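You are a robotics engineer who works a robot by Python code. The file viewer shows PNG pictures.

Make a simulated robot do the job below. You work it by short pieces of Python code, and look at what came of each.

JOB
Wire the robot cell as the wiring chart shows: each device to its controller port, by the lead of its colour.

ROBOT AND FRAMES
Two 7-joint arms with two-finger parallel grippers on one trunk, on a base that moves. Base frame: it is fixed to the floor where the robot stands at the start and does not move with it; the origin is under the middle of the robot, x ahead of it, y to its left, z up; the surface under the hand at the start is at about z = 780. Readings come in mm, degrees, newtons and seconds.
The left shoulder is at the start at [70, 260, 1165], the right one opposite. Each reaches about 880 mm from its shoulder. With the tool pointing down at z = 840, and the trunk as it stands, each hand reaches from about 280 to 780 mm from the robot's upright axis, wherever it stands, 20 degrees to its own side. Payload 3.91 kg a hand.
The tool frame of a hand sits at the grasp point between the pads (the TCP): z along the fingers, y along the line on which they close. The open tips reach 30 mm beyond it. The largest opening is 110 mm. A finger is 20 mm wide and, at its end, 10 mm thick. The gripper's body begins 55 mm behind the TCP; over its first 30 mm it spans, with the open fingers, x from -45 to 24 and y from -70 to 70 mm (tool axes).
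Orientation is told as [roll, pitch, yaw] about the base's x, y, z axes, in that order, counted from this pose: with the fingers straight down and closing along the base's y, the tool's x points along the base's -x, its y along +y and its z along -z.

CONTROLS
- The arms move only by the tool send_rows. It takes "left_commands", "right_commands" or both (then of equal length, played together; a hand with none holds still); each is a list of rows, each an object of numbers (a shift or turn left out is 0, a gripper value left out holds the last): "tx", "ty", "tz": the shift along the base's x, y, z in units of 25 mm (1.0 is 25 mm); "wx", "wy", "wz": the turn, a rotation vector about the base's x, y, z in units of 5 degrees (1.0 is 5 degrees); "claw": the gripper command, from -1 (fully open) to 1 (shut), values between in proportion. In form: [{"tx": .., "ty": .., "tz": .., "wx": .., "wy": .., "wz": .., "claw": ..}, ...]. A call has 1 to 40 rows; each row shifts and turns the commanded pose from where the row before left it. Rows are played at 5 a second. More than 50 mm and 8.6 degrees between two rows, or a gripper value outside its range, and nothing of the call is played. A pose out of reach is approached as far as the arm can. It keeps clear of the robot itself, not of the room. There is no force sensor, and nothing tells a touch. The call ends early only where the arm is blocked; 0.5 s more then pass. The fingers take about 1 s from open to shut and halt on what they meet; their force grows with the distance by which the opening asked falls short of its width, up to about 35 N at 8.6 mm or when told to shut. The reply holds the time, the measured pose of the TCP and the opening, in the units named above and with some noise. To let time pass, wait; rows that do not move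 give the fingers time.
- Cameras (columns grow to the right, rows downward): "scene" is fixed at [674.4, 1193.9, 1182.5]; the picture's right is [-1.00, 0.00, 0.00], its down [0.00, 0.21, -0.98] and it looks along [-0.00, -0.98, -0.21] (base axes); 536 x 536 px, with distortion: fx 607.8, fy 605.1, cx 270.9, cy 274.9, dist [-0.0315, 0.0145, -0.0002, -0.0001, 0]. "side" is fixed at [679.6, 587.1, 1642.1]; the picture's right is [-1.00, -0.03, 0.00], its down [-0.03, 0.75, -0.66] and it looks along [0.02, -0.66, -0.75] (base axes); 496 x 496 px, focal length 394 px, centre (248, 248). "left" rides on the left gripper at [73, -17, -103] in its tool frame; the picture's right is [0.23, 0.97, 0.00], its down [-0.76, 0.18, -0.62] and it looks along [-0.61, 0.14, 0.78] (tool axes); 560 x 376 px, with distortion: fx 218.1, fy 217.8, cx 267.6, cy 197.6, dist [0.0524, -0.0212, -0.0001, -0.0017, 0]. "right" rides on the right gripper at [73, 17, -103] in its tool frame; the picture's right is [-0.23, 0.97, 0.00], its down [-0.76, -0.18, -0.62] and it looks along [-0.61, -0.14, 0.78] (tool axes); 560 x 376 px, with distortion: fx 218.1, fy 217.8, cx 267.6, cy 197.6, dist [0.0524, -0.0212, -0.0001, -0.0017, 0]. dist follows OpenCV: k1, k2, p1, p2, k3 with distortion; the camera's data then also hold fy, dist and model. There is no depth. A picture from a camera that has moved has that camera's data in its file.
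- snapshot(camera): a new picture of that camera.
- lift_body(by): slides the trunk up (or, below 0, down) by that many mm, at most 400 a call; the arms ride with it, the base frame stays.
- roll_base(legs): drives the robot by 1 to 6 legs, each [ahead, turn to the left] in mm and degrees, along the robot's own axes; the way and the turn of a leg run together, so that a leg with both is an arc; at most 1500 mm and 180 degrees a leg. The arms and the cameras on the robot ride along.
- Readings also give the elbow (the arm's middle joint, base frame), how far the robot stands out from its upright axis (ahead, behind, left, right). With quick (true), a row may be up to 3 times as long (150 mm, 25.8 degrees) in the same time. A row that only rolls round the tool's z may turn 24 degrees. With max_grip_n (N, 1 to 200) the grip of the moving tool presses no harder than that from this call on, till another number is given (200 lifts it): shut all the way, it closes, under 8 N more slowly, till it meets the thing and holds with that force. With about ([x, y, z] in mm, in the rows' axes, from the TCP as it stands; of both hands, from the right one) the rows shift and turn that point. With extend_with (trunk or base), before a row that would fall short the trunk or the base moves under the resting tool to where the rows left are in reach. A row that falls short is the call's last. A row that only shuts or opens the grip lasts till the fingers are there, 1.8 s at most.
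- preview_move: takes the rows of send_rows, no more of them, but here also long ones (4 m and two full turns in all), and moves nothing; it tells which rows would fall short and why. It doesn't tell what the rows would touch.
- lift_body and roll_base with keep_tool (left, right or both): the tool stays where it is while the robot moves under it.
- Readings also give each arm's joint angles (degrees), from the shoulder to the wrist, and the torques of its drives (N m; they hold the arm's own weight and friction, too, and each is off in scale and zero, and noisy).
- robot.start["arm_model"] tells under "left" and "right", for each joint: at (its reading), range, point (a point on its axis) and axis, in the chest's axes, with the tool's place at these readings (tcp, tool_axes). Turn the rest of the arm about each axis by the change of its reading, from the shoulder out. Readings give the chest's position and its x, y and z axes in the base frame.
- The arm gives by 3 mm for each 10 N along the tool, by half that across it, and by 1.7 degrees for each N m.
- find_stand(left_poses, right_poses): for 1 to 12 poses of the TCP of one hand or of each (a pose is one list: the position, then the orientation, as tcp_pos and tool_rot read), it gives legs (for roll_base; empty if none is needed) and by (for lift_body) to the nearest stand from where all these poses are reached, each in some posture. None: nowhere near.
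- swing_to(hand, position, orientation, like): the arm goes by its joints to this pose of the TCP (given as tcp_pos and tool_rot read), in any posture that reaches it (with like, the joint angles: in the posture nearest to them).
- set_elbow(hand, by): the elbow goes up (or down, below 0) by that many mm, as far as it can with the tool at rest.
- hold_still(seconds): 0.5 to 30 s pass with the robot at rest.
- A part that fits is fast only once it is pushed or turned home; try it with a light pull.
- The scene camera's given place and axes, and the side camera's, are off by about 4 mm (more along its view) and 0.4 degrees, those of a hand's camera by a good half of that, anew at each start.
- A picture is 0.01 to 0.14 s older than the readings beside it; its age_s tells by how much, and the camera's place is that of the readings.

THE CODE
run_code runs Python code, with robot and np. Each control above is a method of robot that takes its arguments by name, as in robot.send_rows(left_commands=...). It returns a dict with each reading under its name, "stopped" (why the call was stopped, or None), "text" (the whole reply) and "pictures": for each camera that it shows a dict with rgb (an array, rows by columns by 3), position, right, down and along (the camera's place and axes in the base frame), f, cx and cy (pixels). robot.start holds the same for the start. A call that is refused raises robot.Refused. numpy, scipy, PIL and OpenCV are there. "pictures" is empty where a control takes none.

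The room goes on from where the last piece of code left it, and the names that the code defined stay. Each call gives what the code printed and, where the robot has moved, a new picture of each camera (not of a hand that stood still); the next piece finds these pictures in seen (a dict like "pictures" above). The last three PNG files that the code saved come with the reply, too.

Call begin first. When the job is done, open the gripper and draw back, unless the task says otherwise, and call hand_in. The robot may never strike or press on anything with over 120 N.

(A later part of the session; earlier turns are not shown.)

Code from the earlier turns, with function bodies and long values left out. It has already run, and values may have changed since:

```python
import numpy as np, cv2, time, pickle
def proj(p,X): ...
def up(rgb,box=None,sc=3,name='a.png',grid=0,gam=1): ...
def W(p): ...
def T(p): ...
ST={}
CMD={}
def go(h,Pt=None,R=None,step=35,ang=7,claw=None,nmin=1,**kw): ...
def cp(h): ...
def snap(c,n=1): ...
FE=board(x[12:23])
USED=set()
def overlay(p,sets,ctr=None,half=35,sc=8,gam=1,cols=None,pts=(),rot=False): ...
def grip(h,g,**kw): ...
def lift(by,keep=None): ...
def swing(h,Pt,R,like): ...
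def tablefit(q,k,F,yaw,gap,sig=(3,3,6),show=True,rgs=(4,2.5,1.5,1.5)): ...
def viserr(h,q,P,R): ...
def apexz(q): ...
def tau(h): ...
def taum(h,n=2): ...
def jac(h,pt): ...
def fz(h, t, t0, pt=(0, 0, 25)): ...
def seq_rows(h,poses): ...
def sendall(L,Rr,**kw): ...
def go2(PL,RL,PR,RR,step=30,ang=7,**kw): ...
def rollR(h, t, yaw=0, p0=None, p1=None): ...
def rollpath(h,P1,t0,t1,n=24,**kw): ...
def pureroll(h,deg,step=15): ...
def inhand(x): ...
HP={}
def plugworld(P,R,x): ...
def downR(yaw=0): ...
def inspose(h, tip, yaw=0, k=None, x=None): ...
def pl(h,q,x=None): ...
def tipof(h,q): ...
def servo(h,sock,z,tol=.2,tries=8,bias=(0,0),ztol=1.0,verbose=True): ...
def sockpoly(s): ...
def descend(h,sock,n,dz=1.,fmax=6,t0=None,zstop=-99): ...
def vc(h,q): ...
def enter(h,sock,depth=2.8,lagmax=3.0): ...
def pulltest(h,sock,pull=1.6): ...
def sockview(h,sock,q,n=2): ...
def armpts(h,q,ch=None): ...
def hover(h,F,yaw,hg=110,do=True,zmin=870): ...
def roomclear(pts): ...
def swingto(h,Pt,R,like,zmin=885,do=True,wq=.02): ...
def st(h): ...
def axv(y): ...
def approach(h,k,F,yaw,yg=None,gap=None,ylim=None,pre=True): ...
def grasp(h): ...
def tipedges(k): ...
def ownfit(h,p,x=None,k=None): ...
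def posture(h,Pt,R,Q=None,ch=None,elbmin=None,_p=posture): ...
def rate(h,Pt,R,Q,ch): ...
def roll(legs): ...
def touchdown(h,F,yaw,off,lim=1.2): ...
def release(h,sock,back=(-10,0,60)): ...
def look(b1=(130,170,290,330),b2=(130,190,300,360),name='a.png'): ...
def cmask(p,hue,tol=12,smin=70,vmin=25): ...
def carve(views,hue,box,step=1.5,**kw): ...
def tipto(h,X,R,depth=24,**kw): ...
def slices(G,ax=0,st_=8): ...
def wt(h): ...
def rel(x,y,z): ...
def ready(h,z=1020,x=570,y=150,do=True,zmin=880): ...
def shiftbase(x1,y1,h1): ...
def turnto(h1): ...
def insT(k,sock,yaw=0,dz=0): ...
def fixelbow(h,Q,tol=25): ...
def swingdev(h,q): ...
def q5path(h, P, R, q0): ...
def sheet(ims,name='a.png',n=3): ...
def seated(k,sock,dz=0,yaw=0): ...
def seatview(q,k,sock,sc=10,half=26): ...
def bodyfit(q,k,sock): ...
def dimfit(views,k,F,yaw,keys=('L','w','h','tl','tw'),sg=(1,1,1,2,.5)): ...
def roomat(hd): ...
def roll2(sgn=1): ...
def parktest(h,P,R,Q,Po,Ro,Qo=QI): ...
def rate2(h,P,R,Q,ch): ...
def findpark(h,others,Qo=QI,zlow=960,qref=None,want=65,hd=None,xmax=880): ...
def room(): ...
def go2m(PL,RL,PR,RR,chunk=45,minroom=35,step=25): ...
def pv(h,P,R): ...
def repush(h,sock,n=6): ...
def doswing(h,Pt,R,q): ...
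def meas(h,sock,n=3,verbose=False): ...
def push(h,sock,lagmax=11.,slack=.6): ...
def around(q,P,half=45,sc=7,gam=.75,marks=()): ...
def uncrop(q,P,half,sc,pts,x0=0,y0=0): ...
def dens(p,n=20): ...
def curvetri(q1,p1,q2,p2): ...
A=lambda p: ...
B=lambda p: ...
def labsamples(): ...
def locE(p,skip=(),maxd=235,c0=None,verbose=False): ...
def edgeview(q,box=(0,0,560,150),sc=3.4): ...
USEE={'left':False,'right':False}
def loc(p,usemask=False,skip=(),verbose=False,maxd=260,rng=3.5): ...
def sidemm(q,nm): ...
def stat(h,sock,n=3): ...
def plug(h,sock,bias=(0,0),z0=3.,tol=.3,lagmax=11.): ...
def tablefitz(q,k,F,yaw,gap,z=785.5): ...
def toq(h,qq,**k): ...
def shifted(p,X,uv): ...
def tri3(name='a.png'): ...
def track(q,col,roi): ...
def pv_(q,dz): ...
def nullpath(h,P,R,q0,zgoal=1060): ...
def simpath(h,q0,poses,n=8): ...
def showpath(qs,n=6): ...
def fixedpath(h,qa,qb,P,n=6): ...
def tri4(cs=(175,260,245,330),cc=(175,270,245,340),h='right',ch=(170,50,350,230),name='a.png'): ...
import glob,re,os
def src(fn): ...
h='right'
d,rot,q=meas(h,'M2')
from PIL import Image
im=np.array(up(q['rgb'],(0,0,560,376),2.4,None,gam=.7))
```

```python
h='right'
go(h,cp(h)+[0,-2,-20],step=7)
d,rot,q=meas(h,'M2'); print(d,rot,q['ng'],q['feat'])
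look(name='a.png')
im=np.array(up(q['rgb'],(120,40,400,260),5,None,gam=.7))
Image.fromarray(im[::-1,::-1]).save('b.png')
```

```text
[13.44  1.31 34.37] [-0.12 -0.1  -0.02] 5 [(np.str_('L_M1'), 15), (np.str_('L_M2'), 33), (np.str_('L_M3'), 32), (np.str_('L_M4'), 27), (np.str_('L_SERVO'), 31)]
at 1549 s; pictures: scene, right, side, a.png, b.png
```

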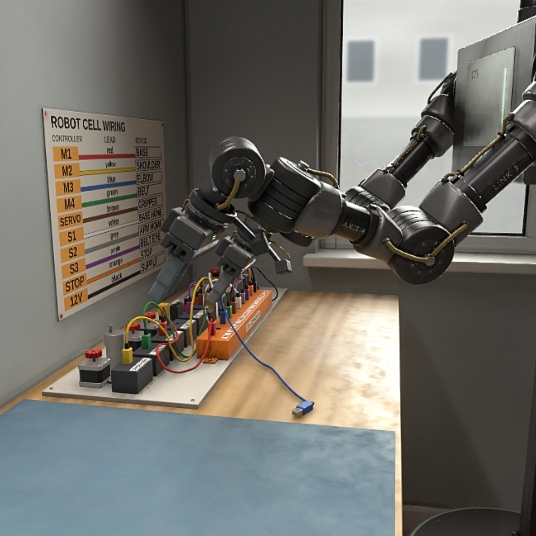

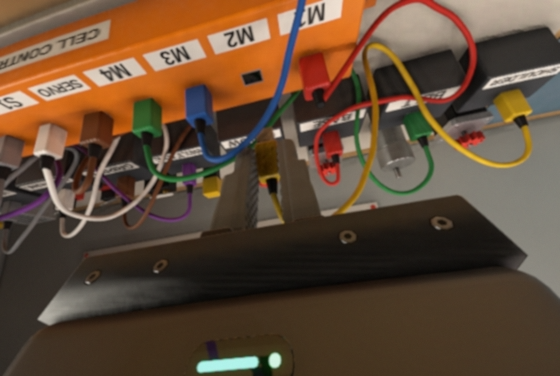

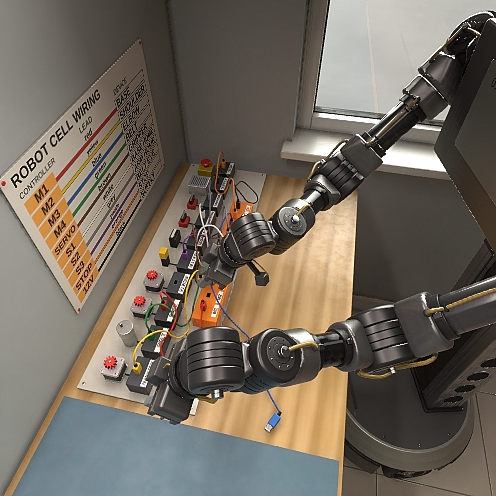

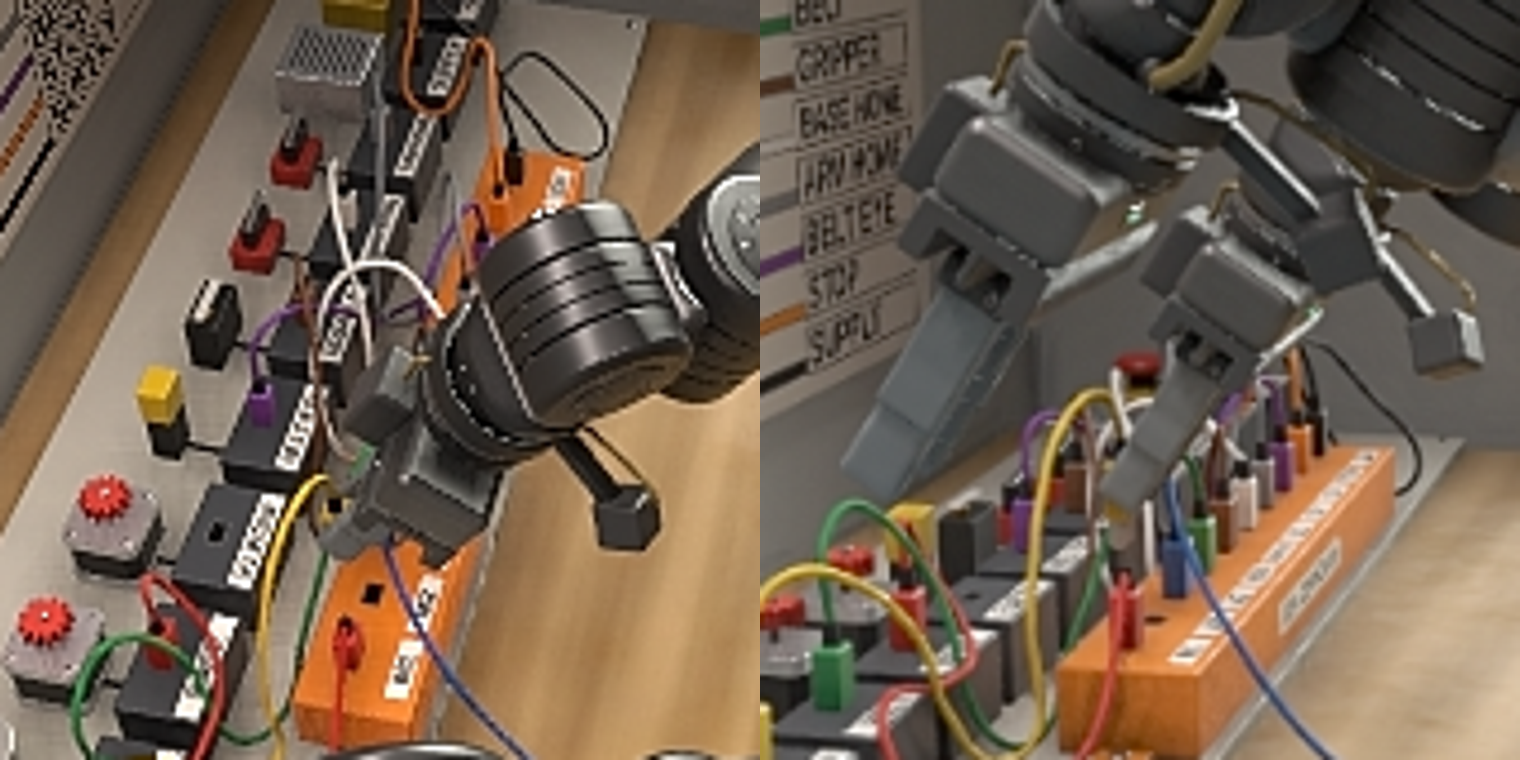

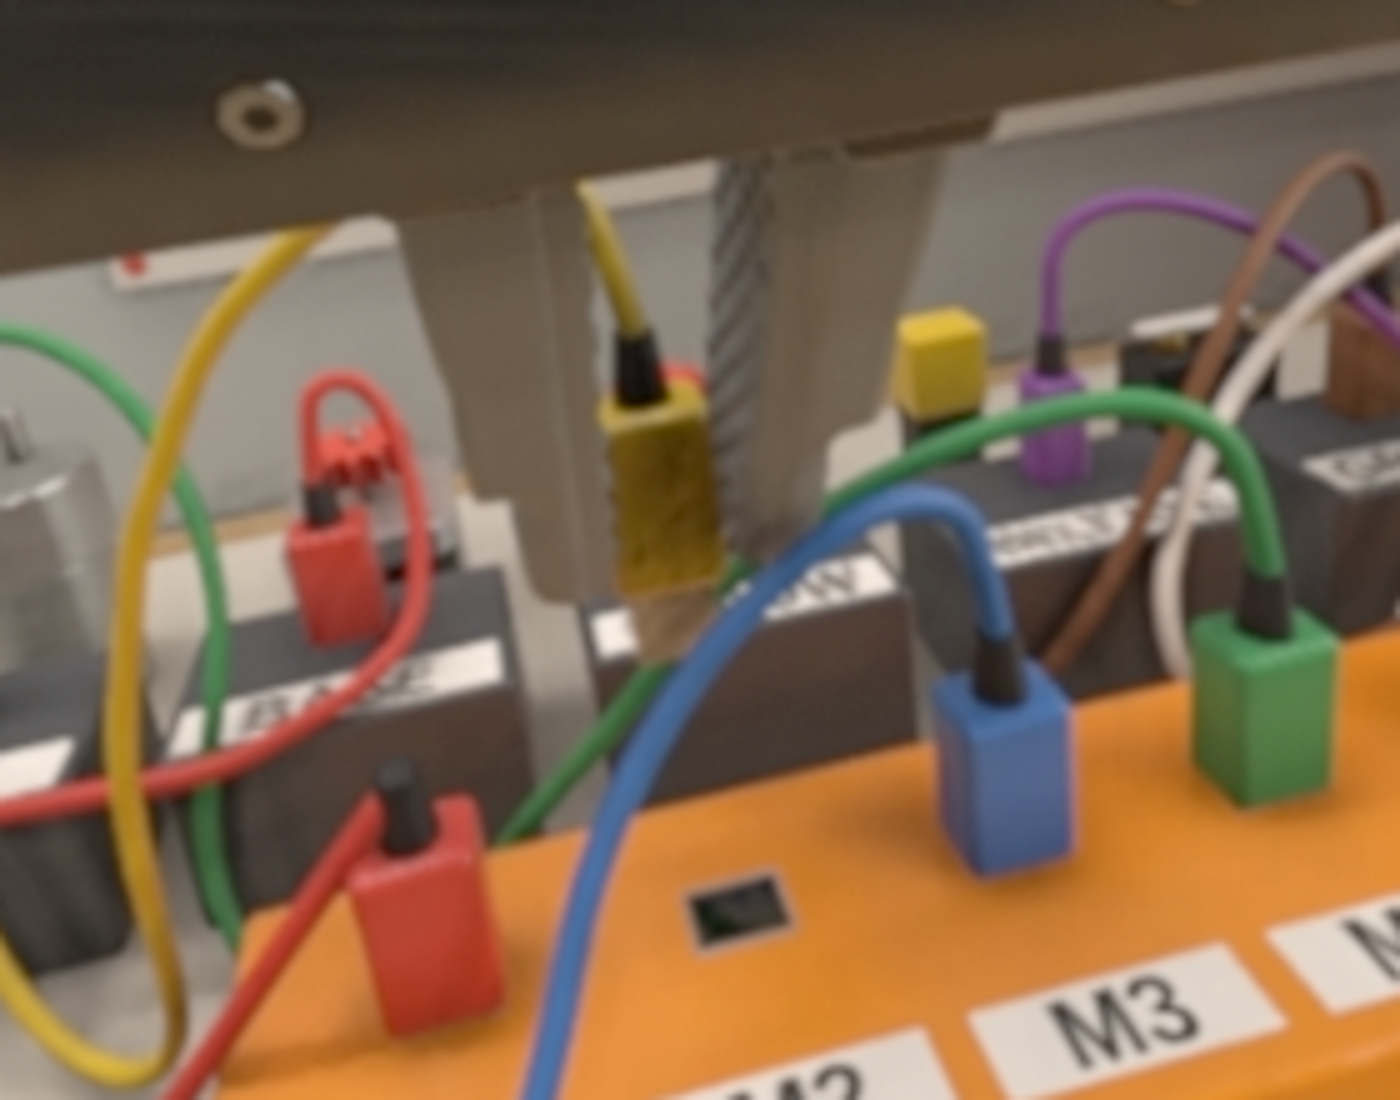

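```python
go(h,cp(h)+[-6,0,-3],step=5)
go(h,cp(h)+[-5,-1,-9],step=5)
d,rot,q=meas(h,'M2',4); print(d,rot,q['ng'],q['feat'])
look(name='a.png')
im=np.array(up(q['rgb'],(120,40,400,260),5,None,gam=.7))
Image.fromarray(im[::-1,::-1]).save('b.png')
print(src('_ownfit'))
```

```text
[ 1.75  0.45 23.07] [-0.14 -0.13 -0.01] 6 [(np.str_('L_M1'), 24), (np.str_('L_M2'), 24), (np.str_('L_M3'), 24), (np.str_('L_M4'), 29), (np.str_('L_S1'), 15), (np.str_('L_SERVO'), 33)]
None
at 1551 s; pictures: scene, right, side, a.png, b.png
```

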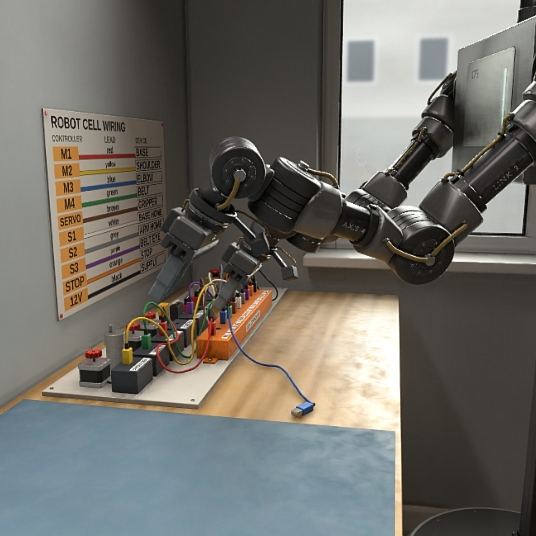

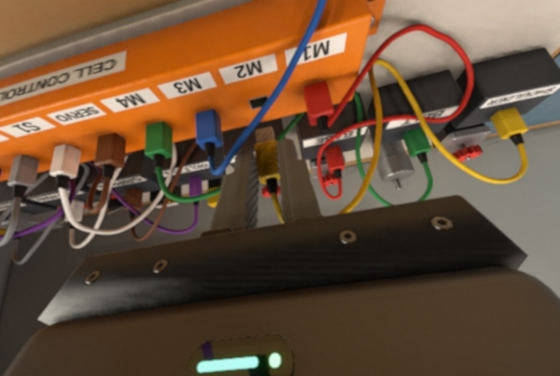

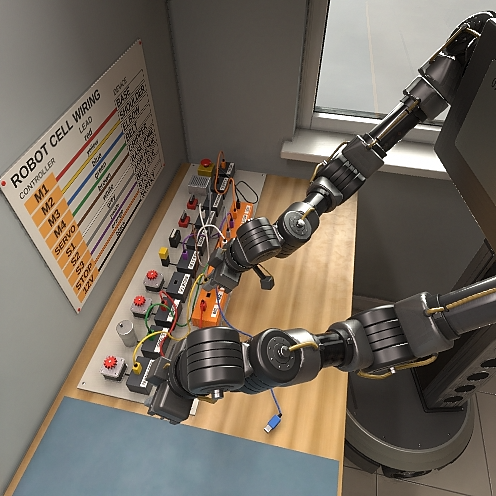

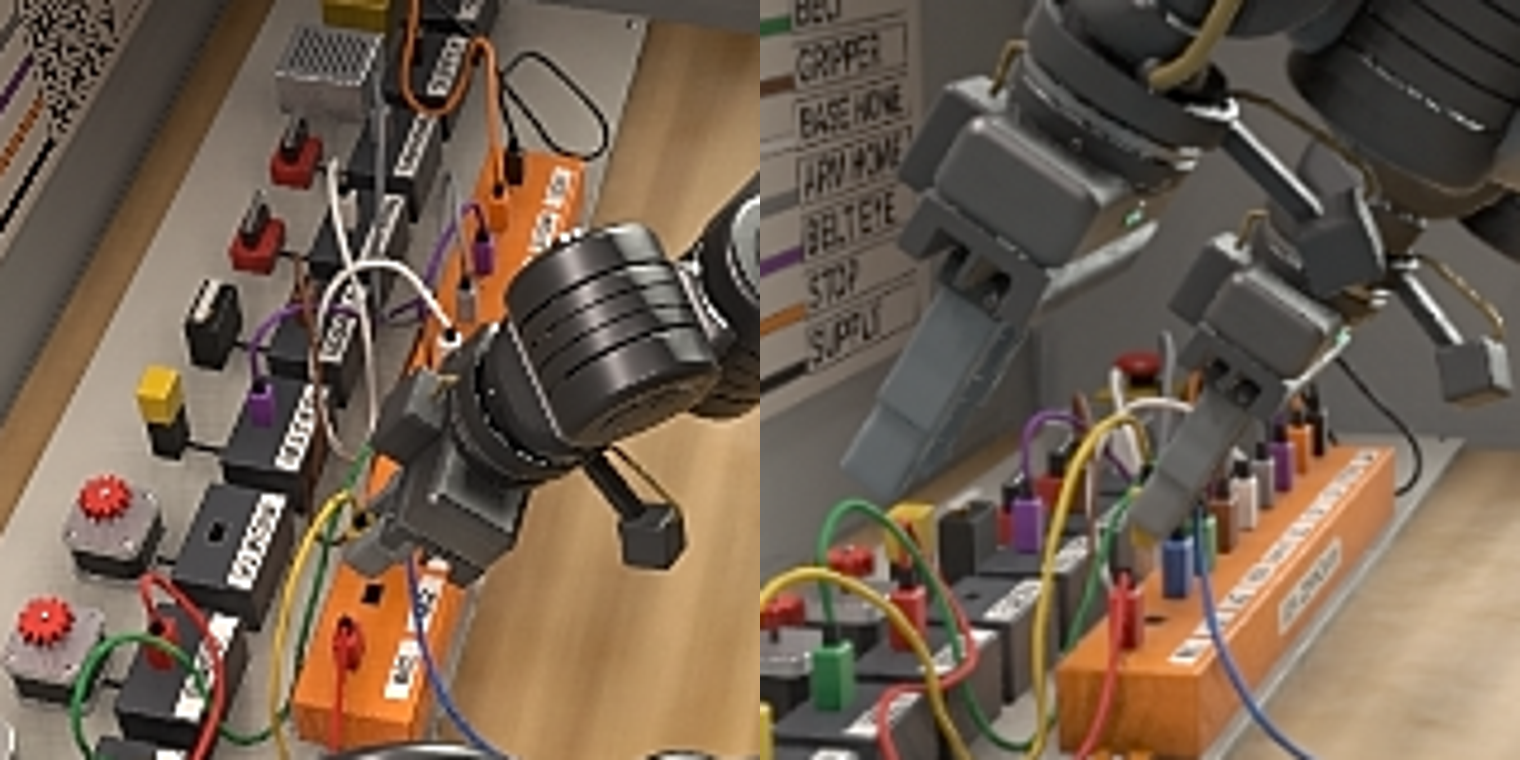

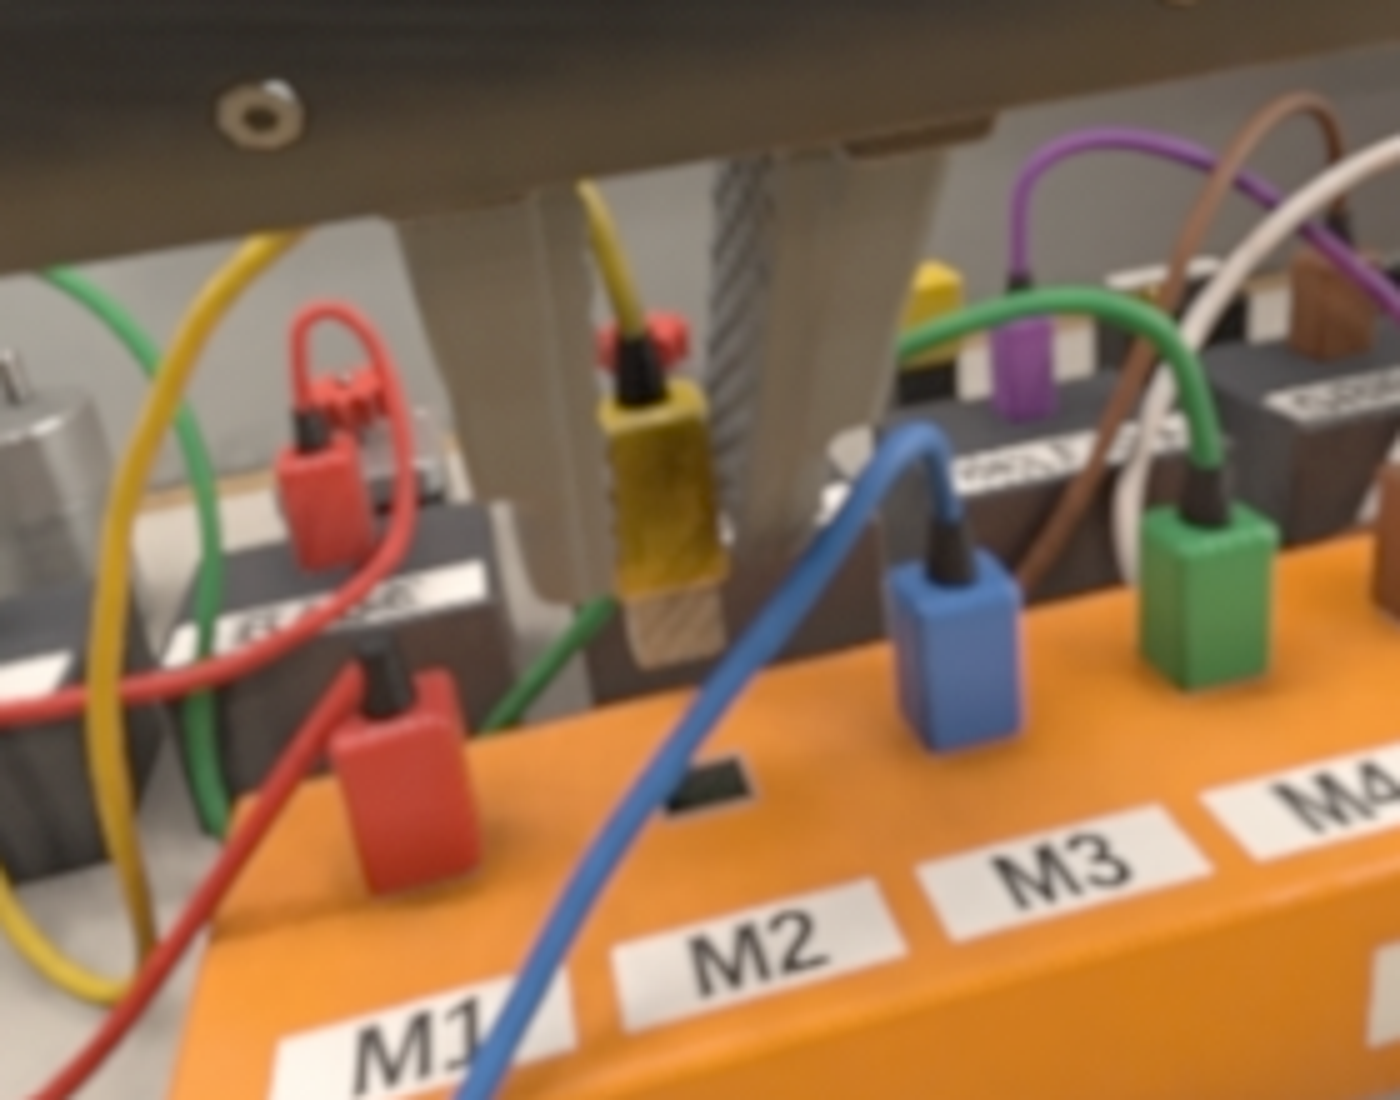

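```python
r_=ownfit(h,q); print(r_ if not isinstance(r_,tuple) else [a for a in r_ if np.size(a)<12])
x=r_[0] if isinstance(r_,tuple) else r_
x0=HP[h]['x'].copy()
ims=[]
for xx in (x0,x):
    HP[h]['x']=np.array(xx); ims.append(overlay(q,pl(h,q),half=25,sc=12,gam=.7,rot=True,ctr=proj(q,W(FE['M2']+[1.7,0,38]))))
HP[h]['x']=x0
sheet(ims)
```

```text
[array([17.64,  3.35, -0.14,  0.  ,  0.  ,  0.  ]), array([-0.87,  1.02,  0.03, -0.16])]
at 1551 s; pictures: a.png
```

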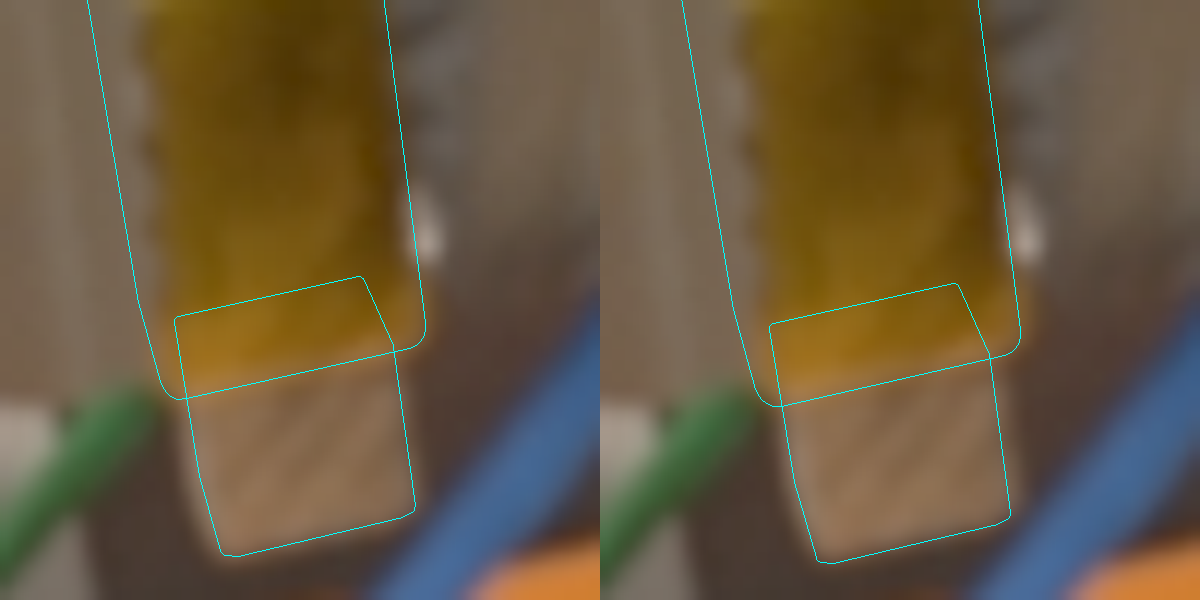

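```python
HP[h]['x']=np.array([17.3,3.35,0.15,0,0,0.])
servo(h,'M2',12,tol=.8,ztol=2,tries=3)
d,q=servo(h,'M2',3,tol=.3,tries=6)
im=np.array(up(q['rgb'],(170,40,350,200),4,None,gam=.7))
sheet([sockview(h,'M2',q),im[::-1,::-1]],'b.png'); look()
```

```text
servo [ 1.74  0.51 23.03] [-0.14 -0.11 -0.02] 5
 servo [-0.59 -0.63 13.4 ] [-0.17 -0.17 -0.02] 5
 servo [-0.59 -0.62 13.4 ] [-0.18 -0.19 -0.03] 7
 servo [-0.2   1.08  2.5 ] [-0.1  -0.13 -0.  ] 5
 servo [ 0.22 -0.3   2.59] [-0.1  -0.07  0.01] 5
at 1553 s; pictures: scene, right, side, b.png, a.png
```

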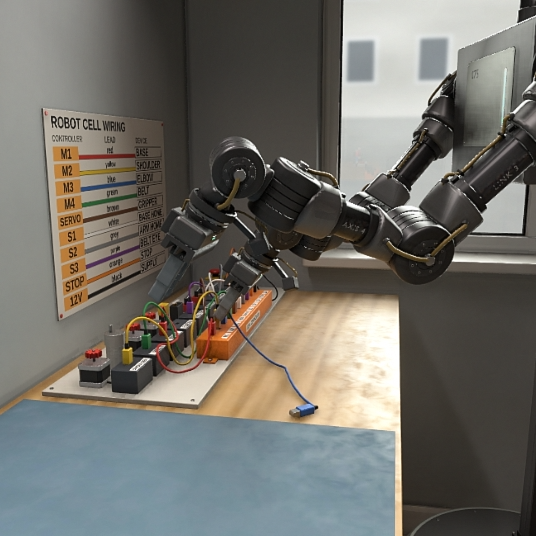

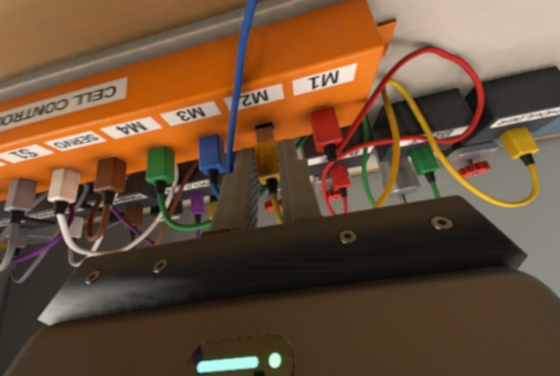

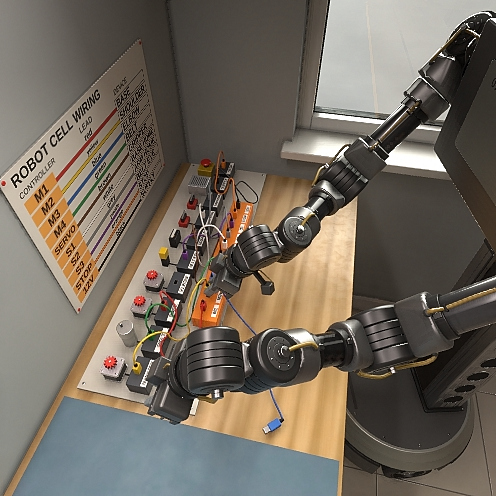

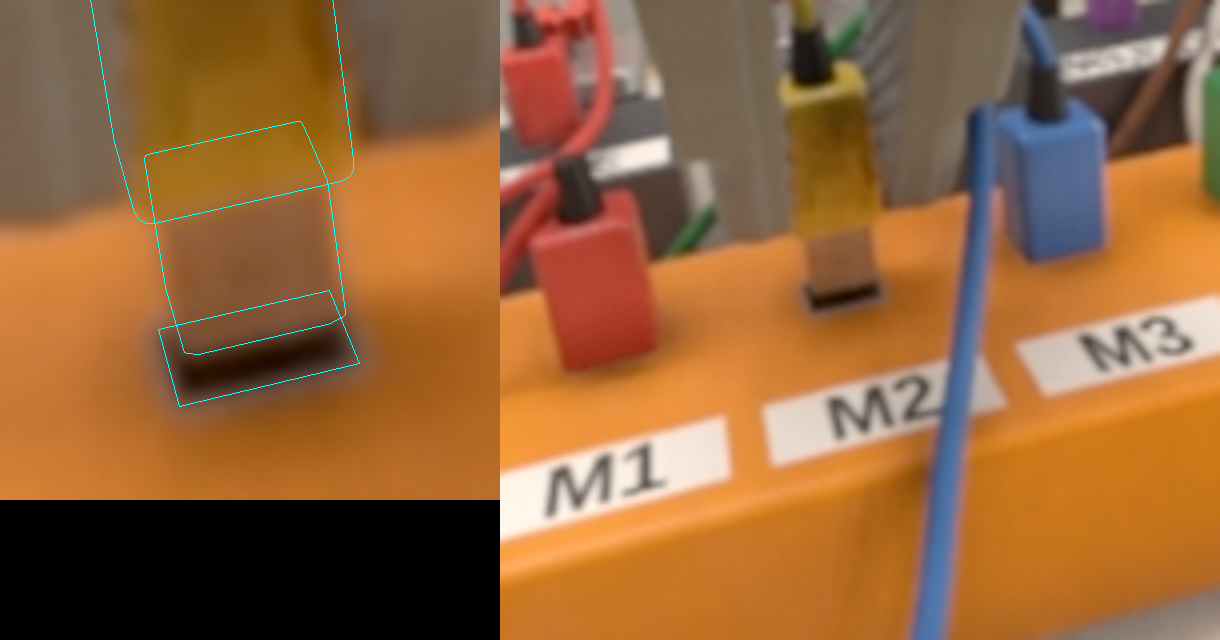

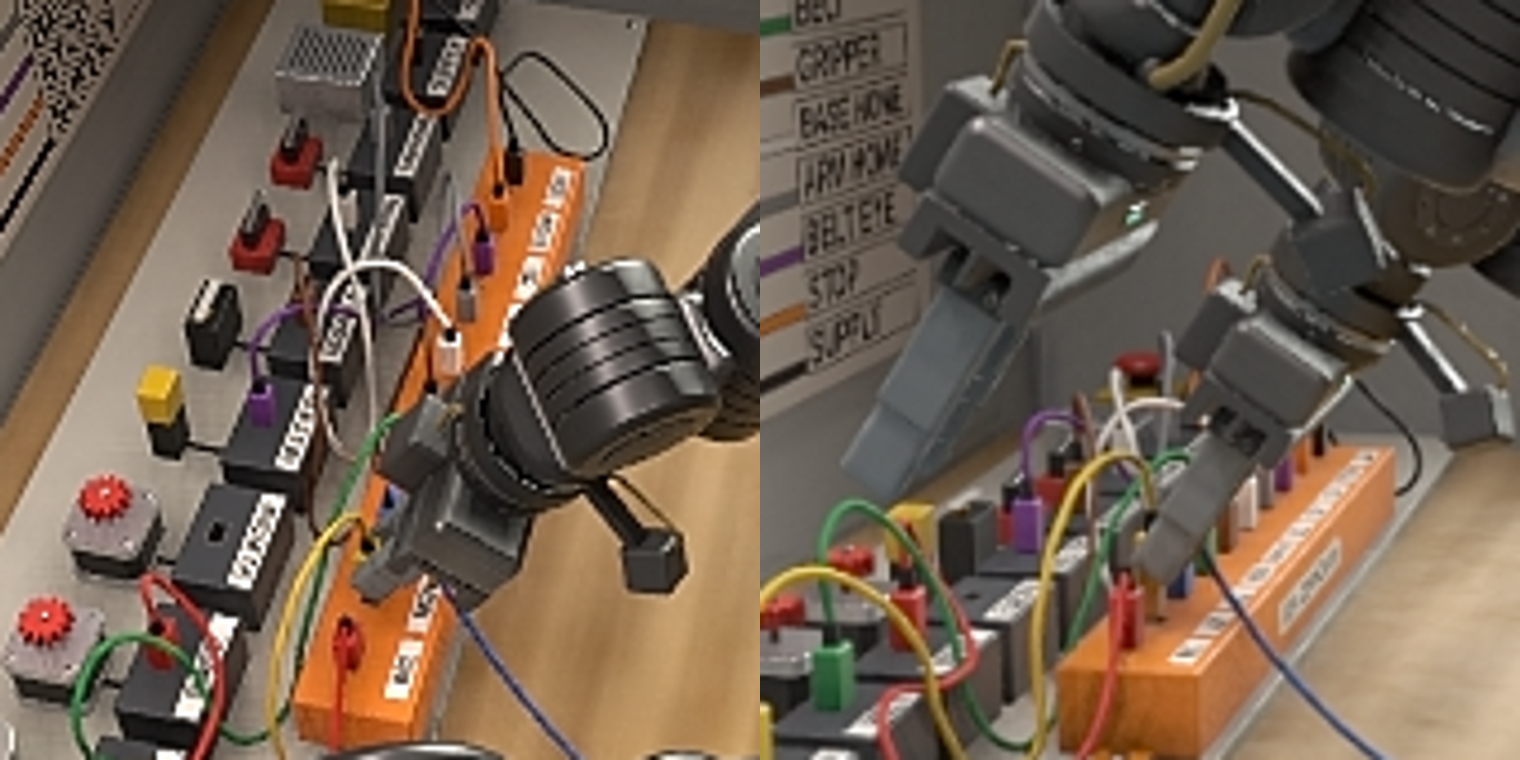

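```python
sock='M2'; ims=[]
ok,d,q=enter(h,sock,depth=2.8); ims.append(sockview(h,sock,q))
if ok:
    ok,d,q,lag=push(h,sock,11.); ims.append(sockview(h,sock,q,1))
    if ok: ok,q=pulltest(h,sock)
    else: go(h,cp(h)+[0,0,max(0,lag-1)],step=3,check=False)
else: go(h,cp(h)+[0,0,2],check=False)
print(ok,ST[h+'_finger_gap'])
im=np.array(up(q['rgb'],(170,40,350,200),4,None,gam=.7))
sheet(ims+[im[::-1,::-1]],'b.png'); look()
```

```text
enter (0.4 -0.4 1.6|-0.1) (0.6 -0.3 0.4|-0.3) (0.8 -0.8 -0.6|-0.3) (-0.1 -0.6 -1.0|0.4) (0.0 -0.4 -1.8|0.5) (0.0 -0.3 -2.9|0.5)
 push (0.1 -0.3 -3.4|1.3 n5) (0.1 -0.4 -5.0|1.3 n5) (0.0 -0.2 -5.7|2.0 n6) (0.0 -0.2 -6.3|3.0 n6) (-0.0 -0.1 -6.7|4.1 n6) (0.0 0.1 -7.5|4.8 n5) (0.1 0.1 -7.9|5.9 n5) (0.1 0.1 -10.7|4.6 n4) (0.1 0.1 -10.9|5.9 n4) (0.2 0.0 -12.3|6.0 n5) (0.2 0.0 -12.3|7.5 n5)
 pull: depth 12.28 12.33 12.39  force -1.3 [  0.11   0.05 -12.39]
True 15.1
at 1563 s; pictures: scene, right, side, b.png, a.png
```

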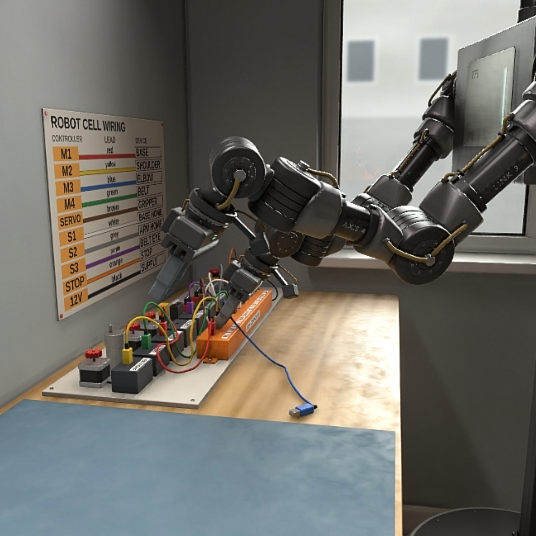

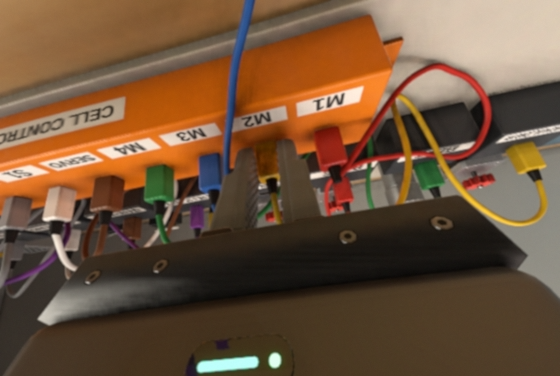

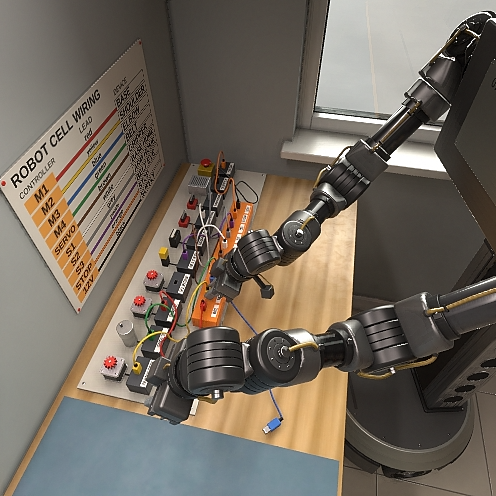

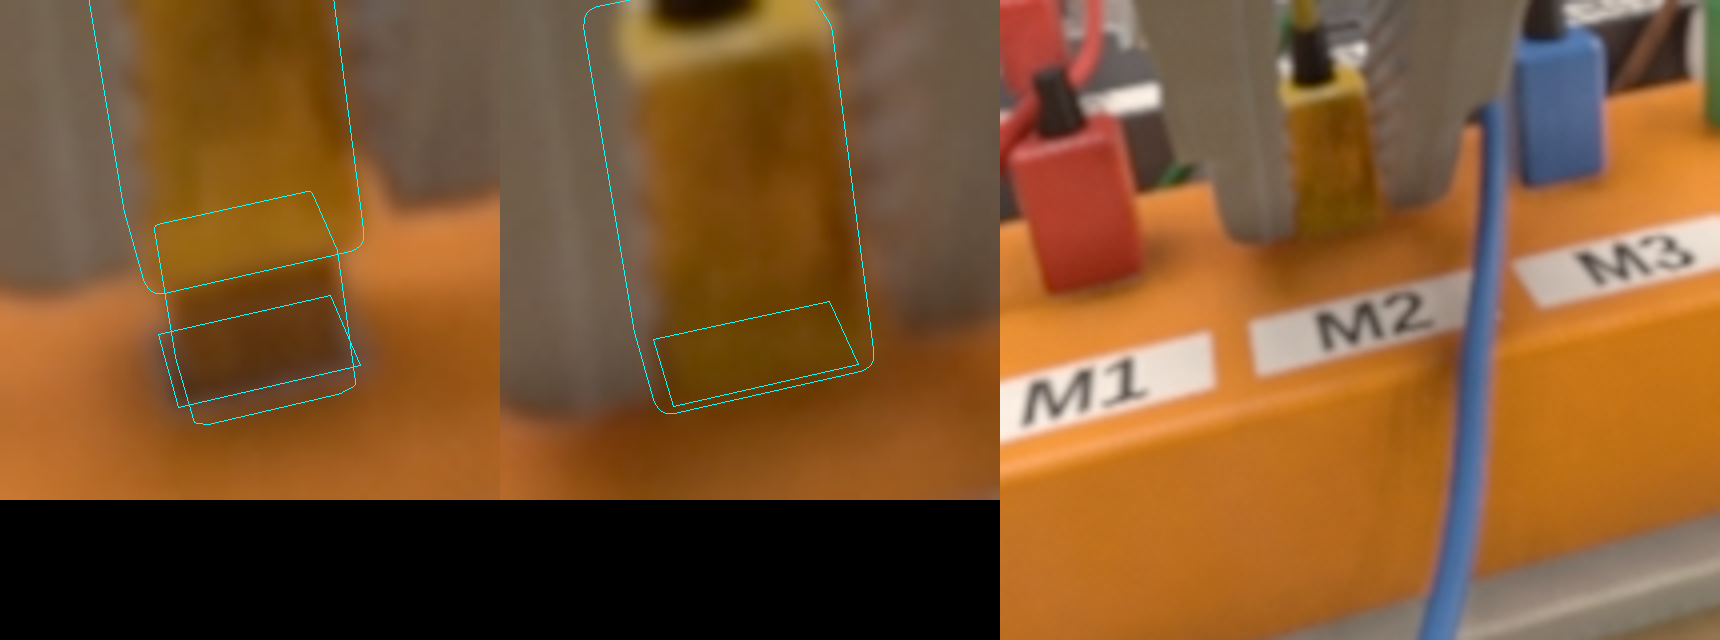

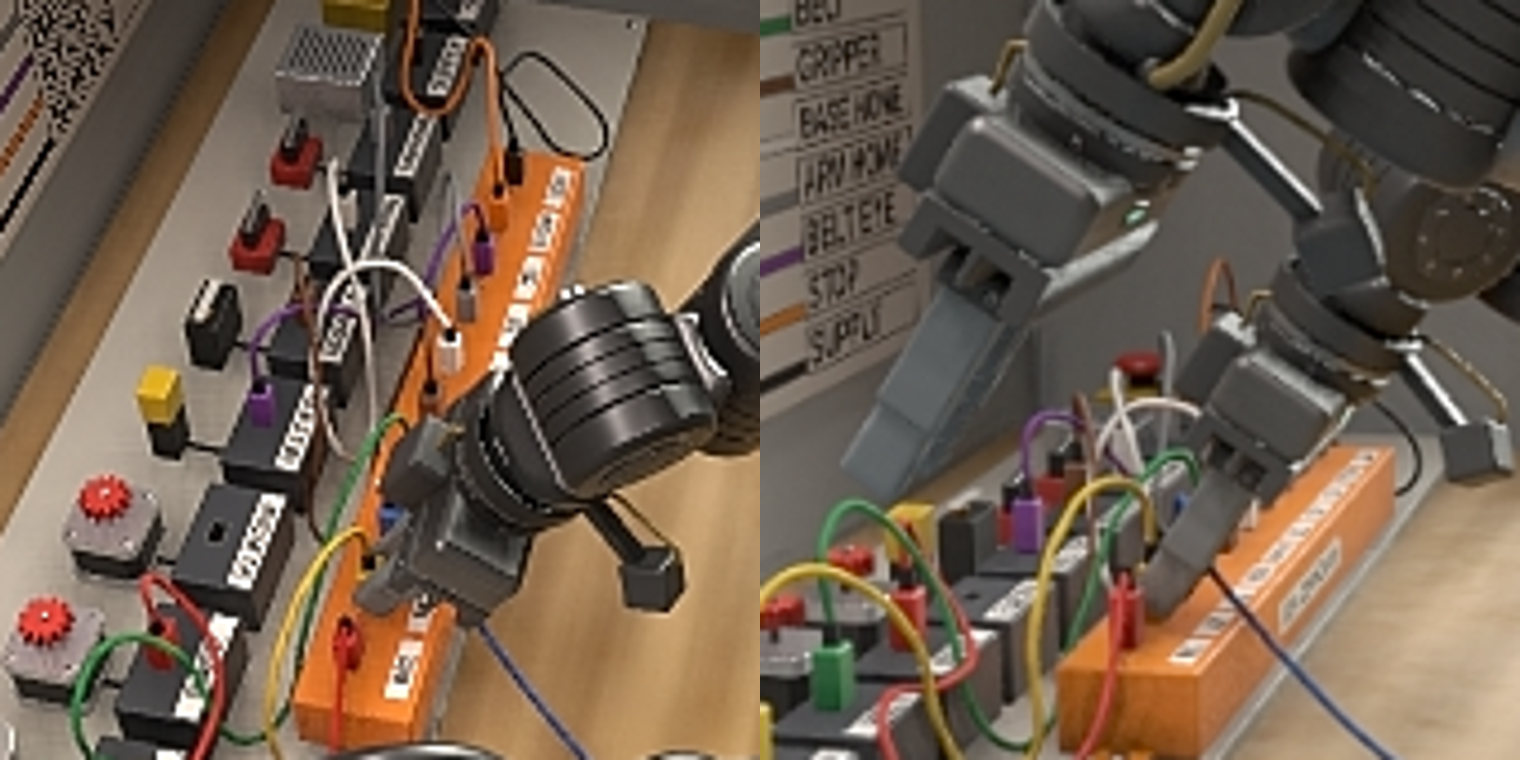

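```python
ok,q=pulltest(h,sock,pull=2.4); print(ok)
grip(h,21.5); USED.add('M2')
R=CMD[h][1]; ax=T(R[:,2]); print(ax)
go(h,cp(h)-ax*12,step=4,check=False)
q=snap(h,3)
im1=np.array(up(q['rgb'],(170,40,350,220),4,None,gam=.7))[::-1,::-1]
go(h,cp(h)-ax*14,step=5,check=False)
q=snap(h,3)
im2=np.array(up(q['rgb'],(170,40,350,220),4,None,gam=.7))[::-1,::-1]
sheet([im1,im2],'b.png'); look()
```

```text
pull: depth 12.37 12.34 12.35  force -1.9 [  0.08   0.02 -12.35]
True
[ 0.54  0.   -0.84]
at 1567 s; pictures: scene, right, side, b.png, a.png
```

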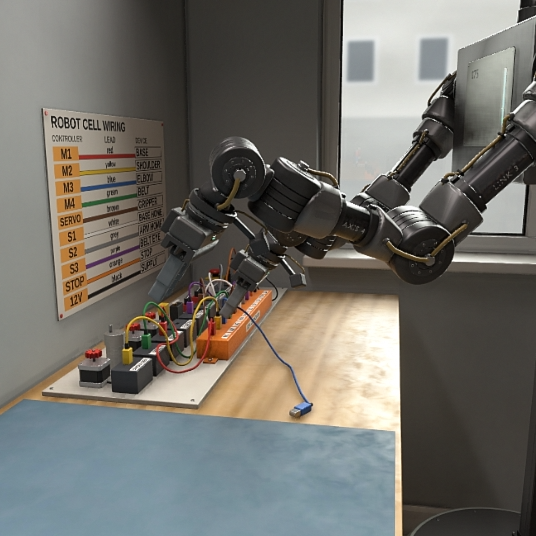

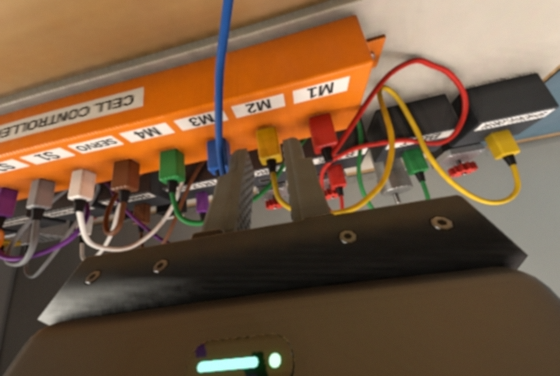

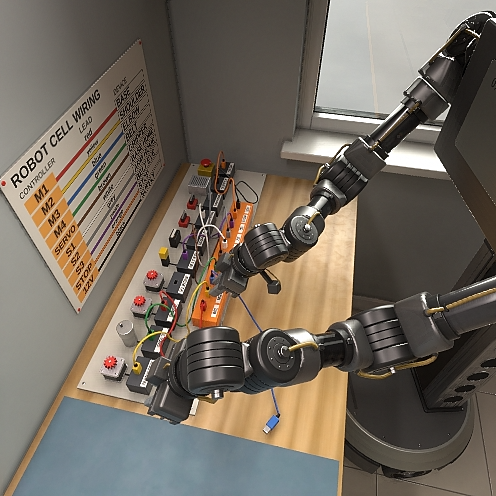

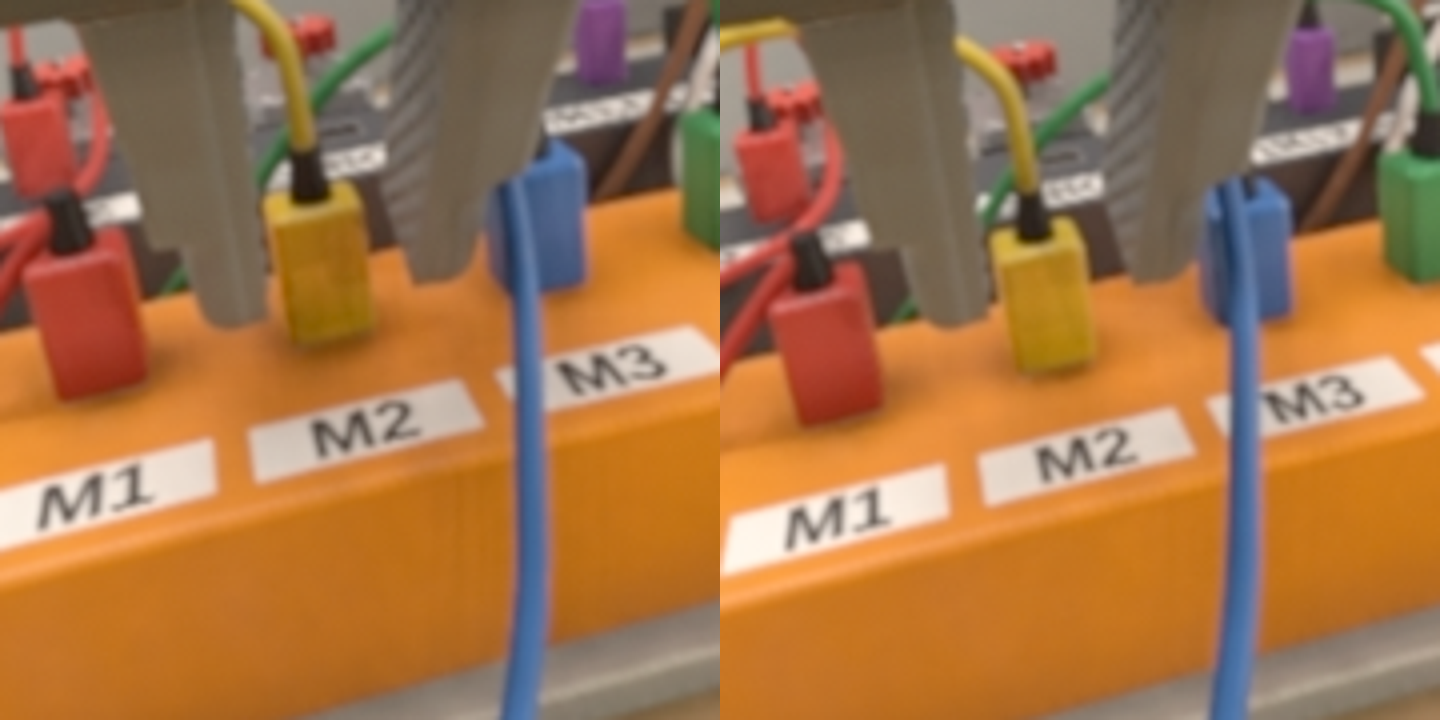

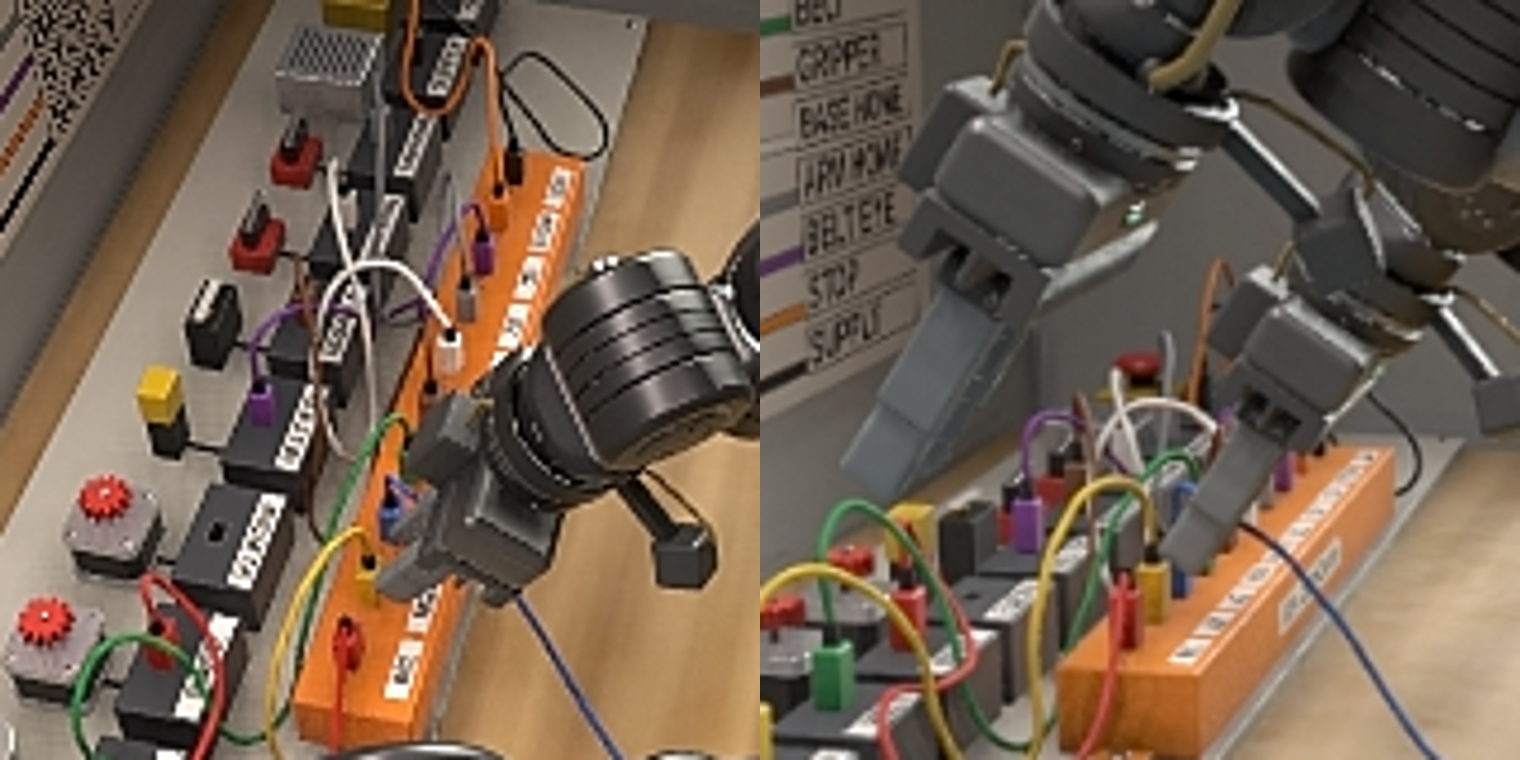

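```python
ims=[]
for dv in ([-4,0,12],[-3,0,14]):
    go(h,cp(h)+dv,step=5,check=False)
    q=snap(h,3)
    ims.append(np.array(up(q['rgb'],(170,40,350,220),4,None,gam=.7))[::-1,::-1])
sheet(ims,'b.png'); look()
```

```text
at 1569 s; pictures: scene, right, side, b.png, a.png
```

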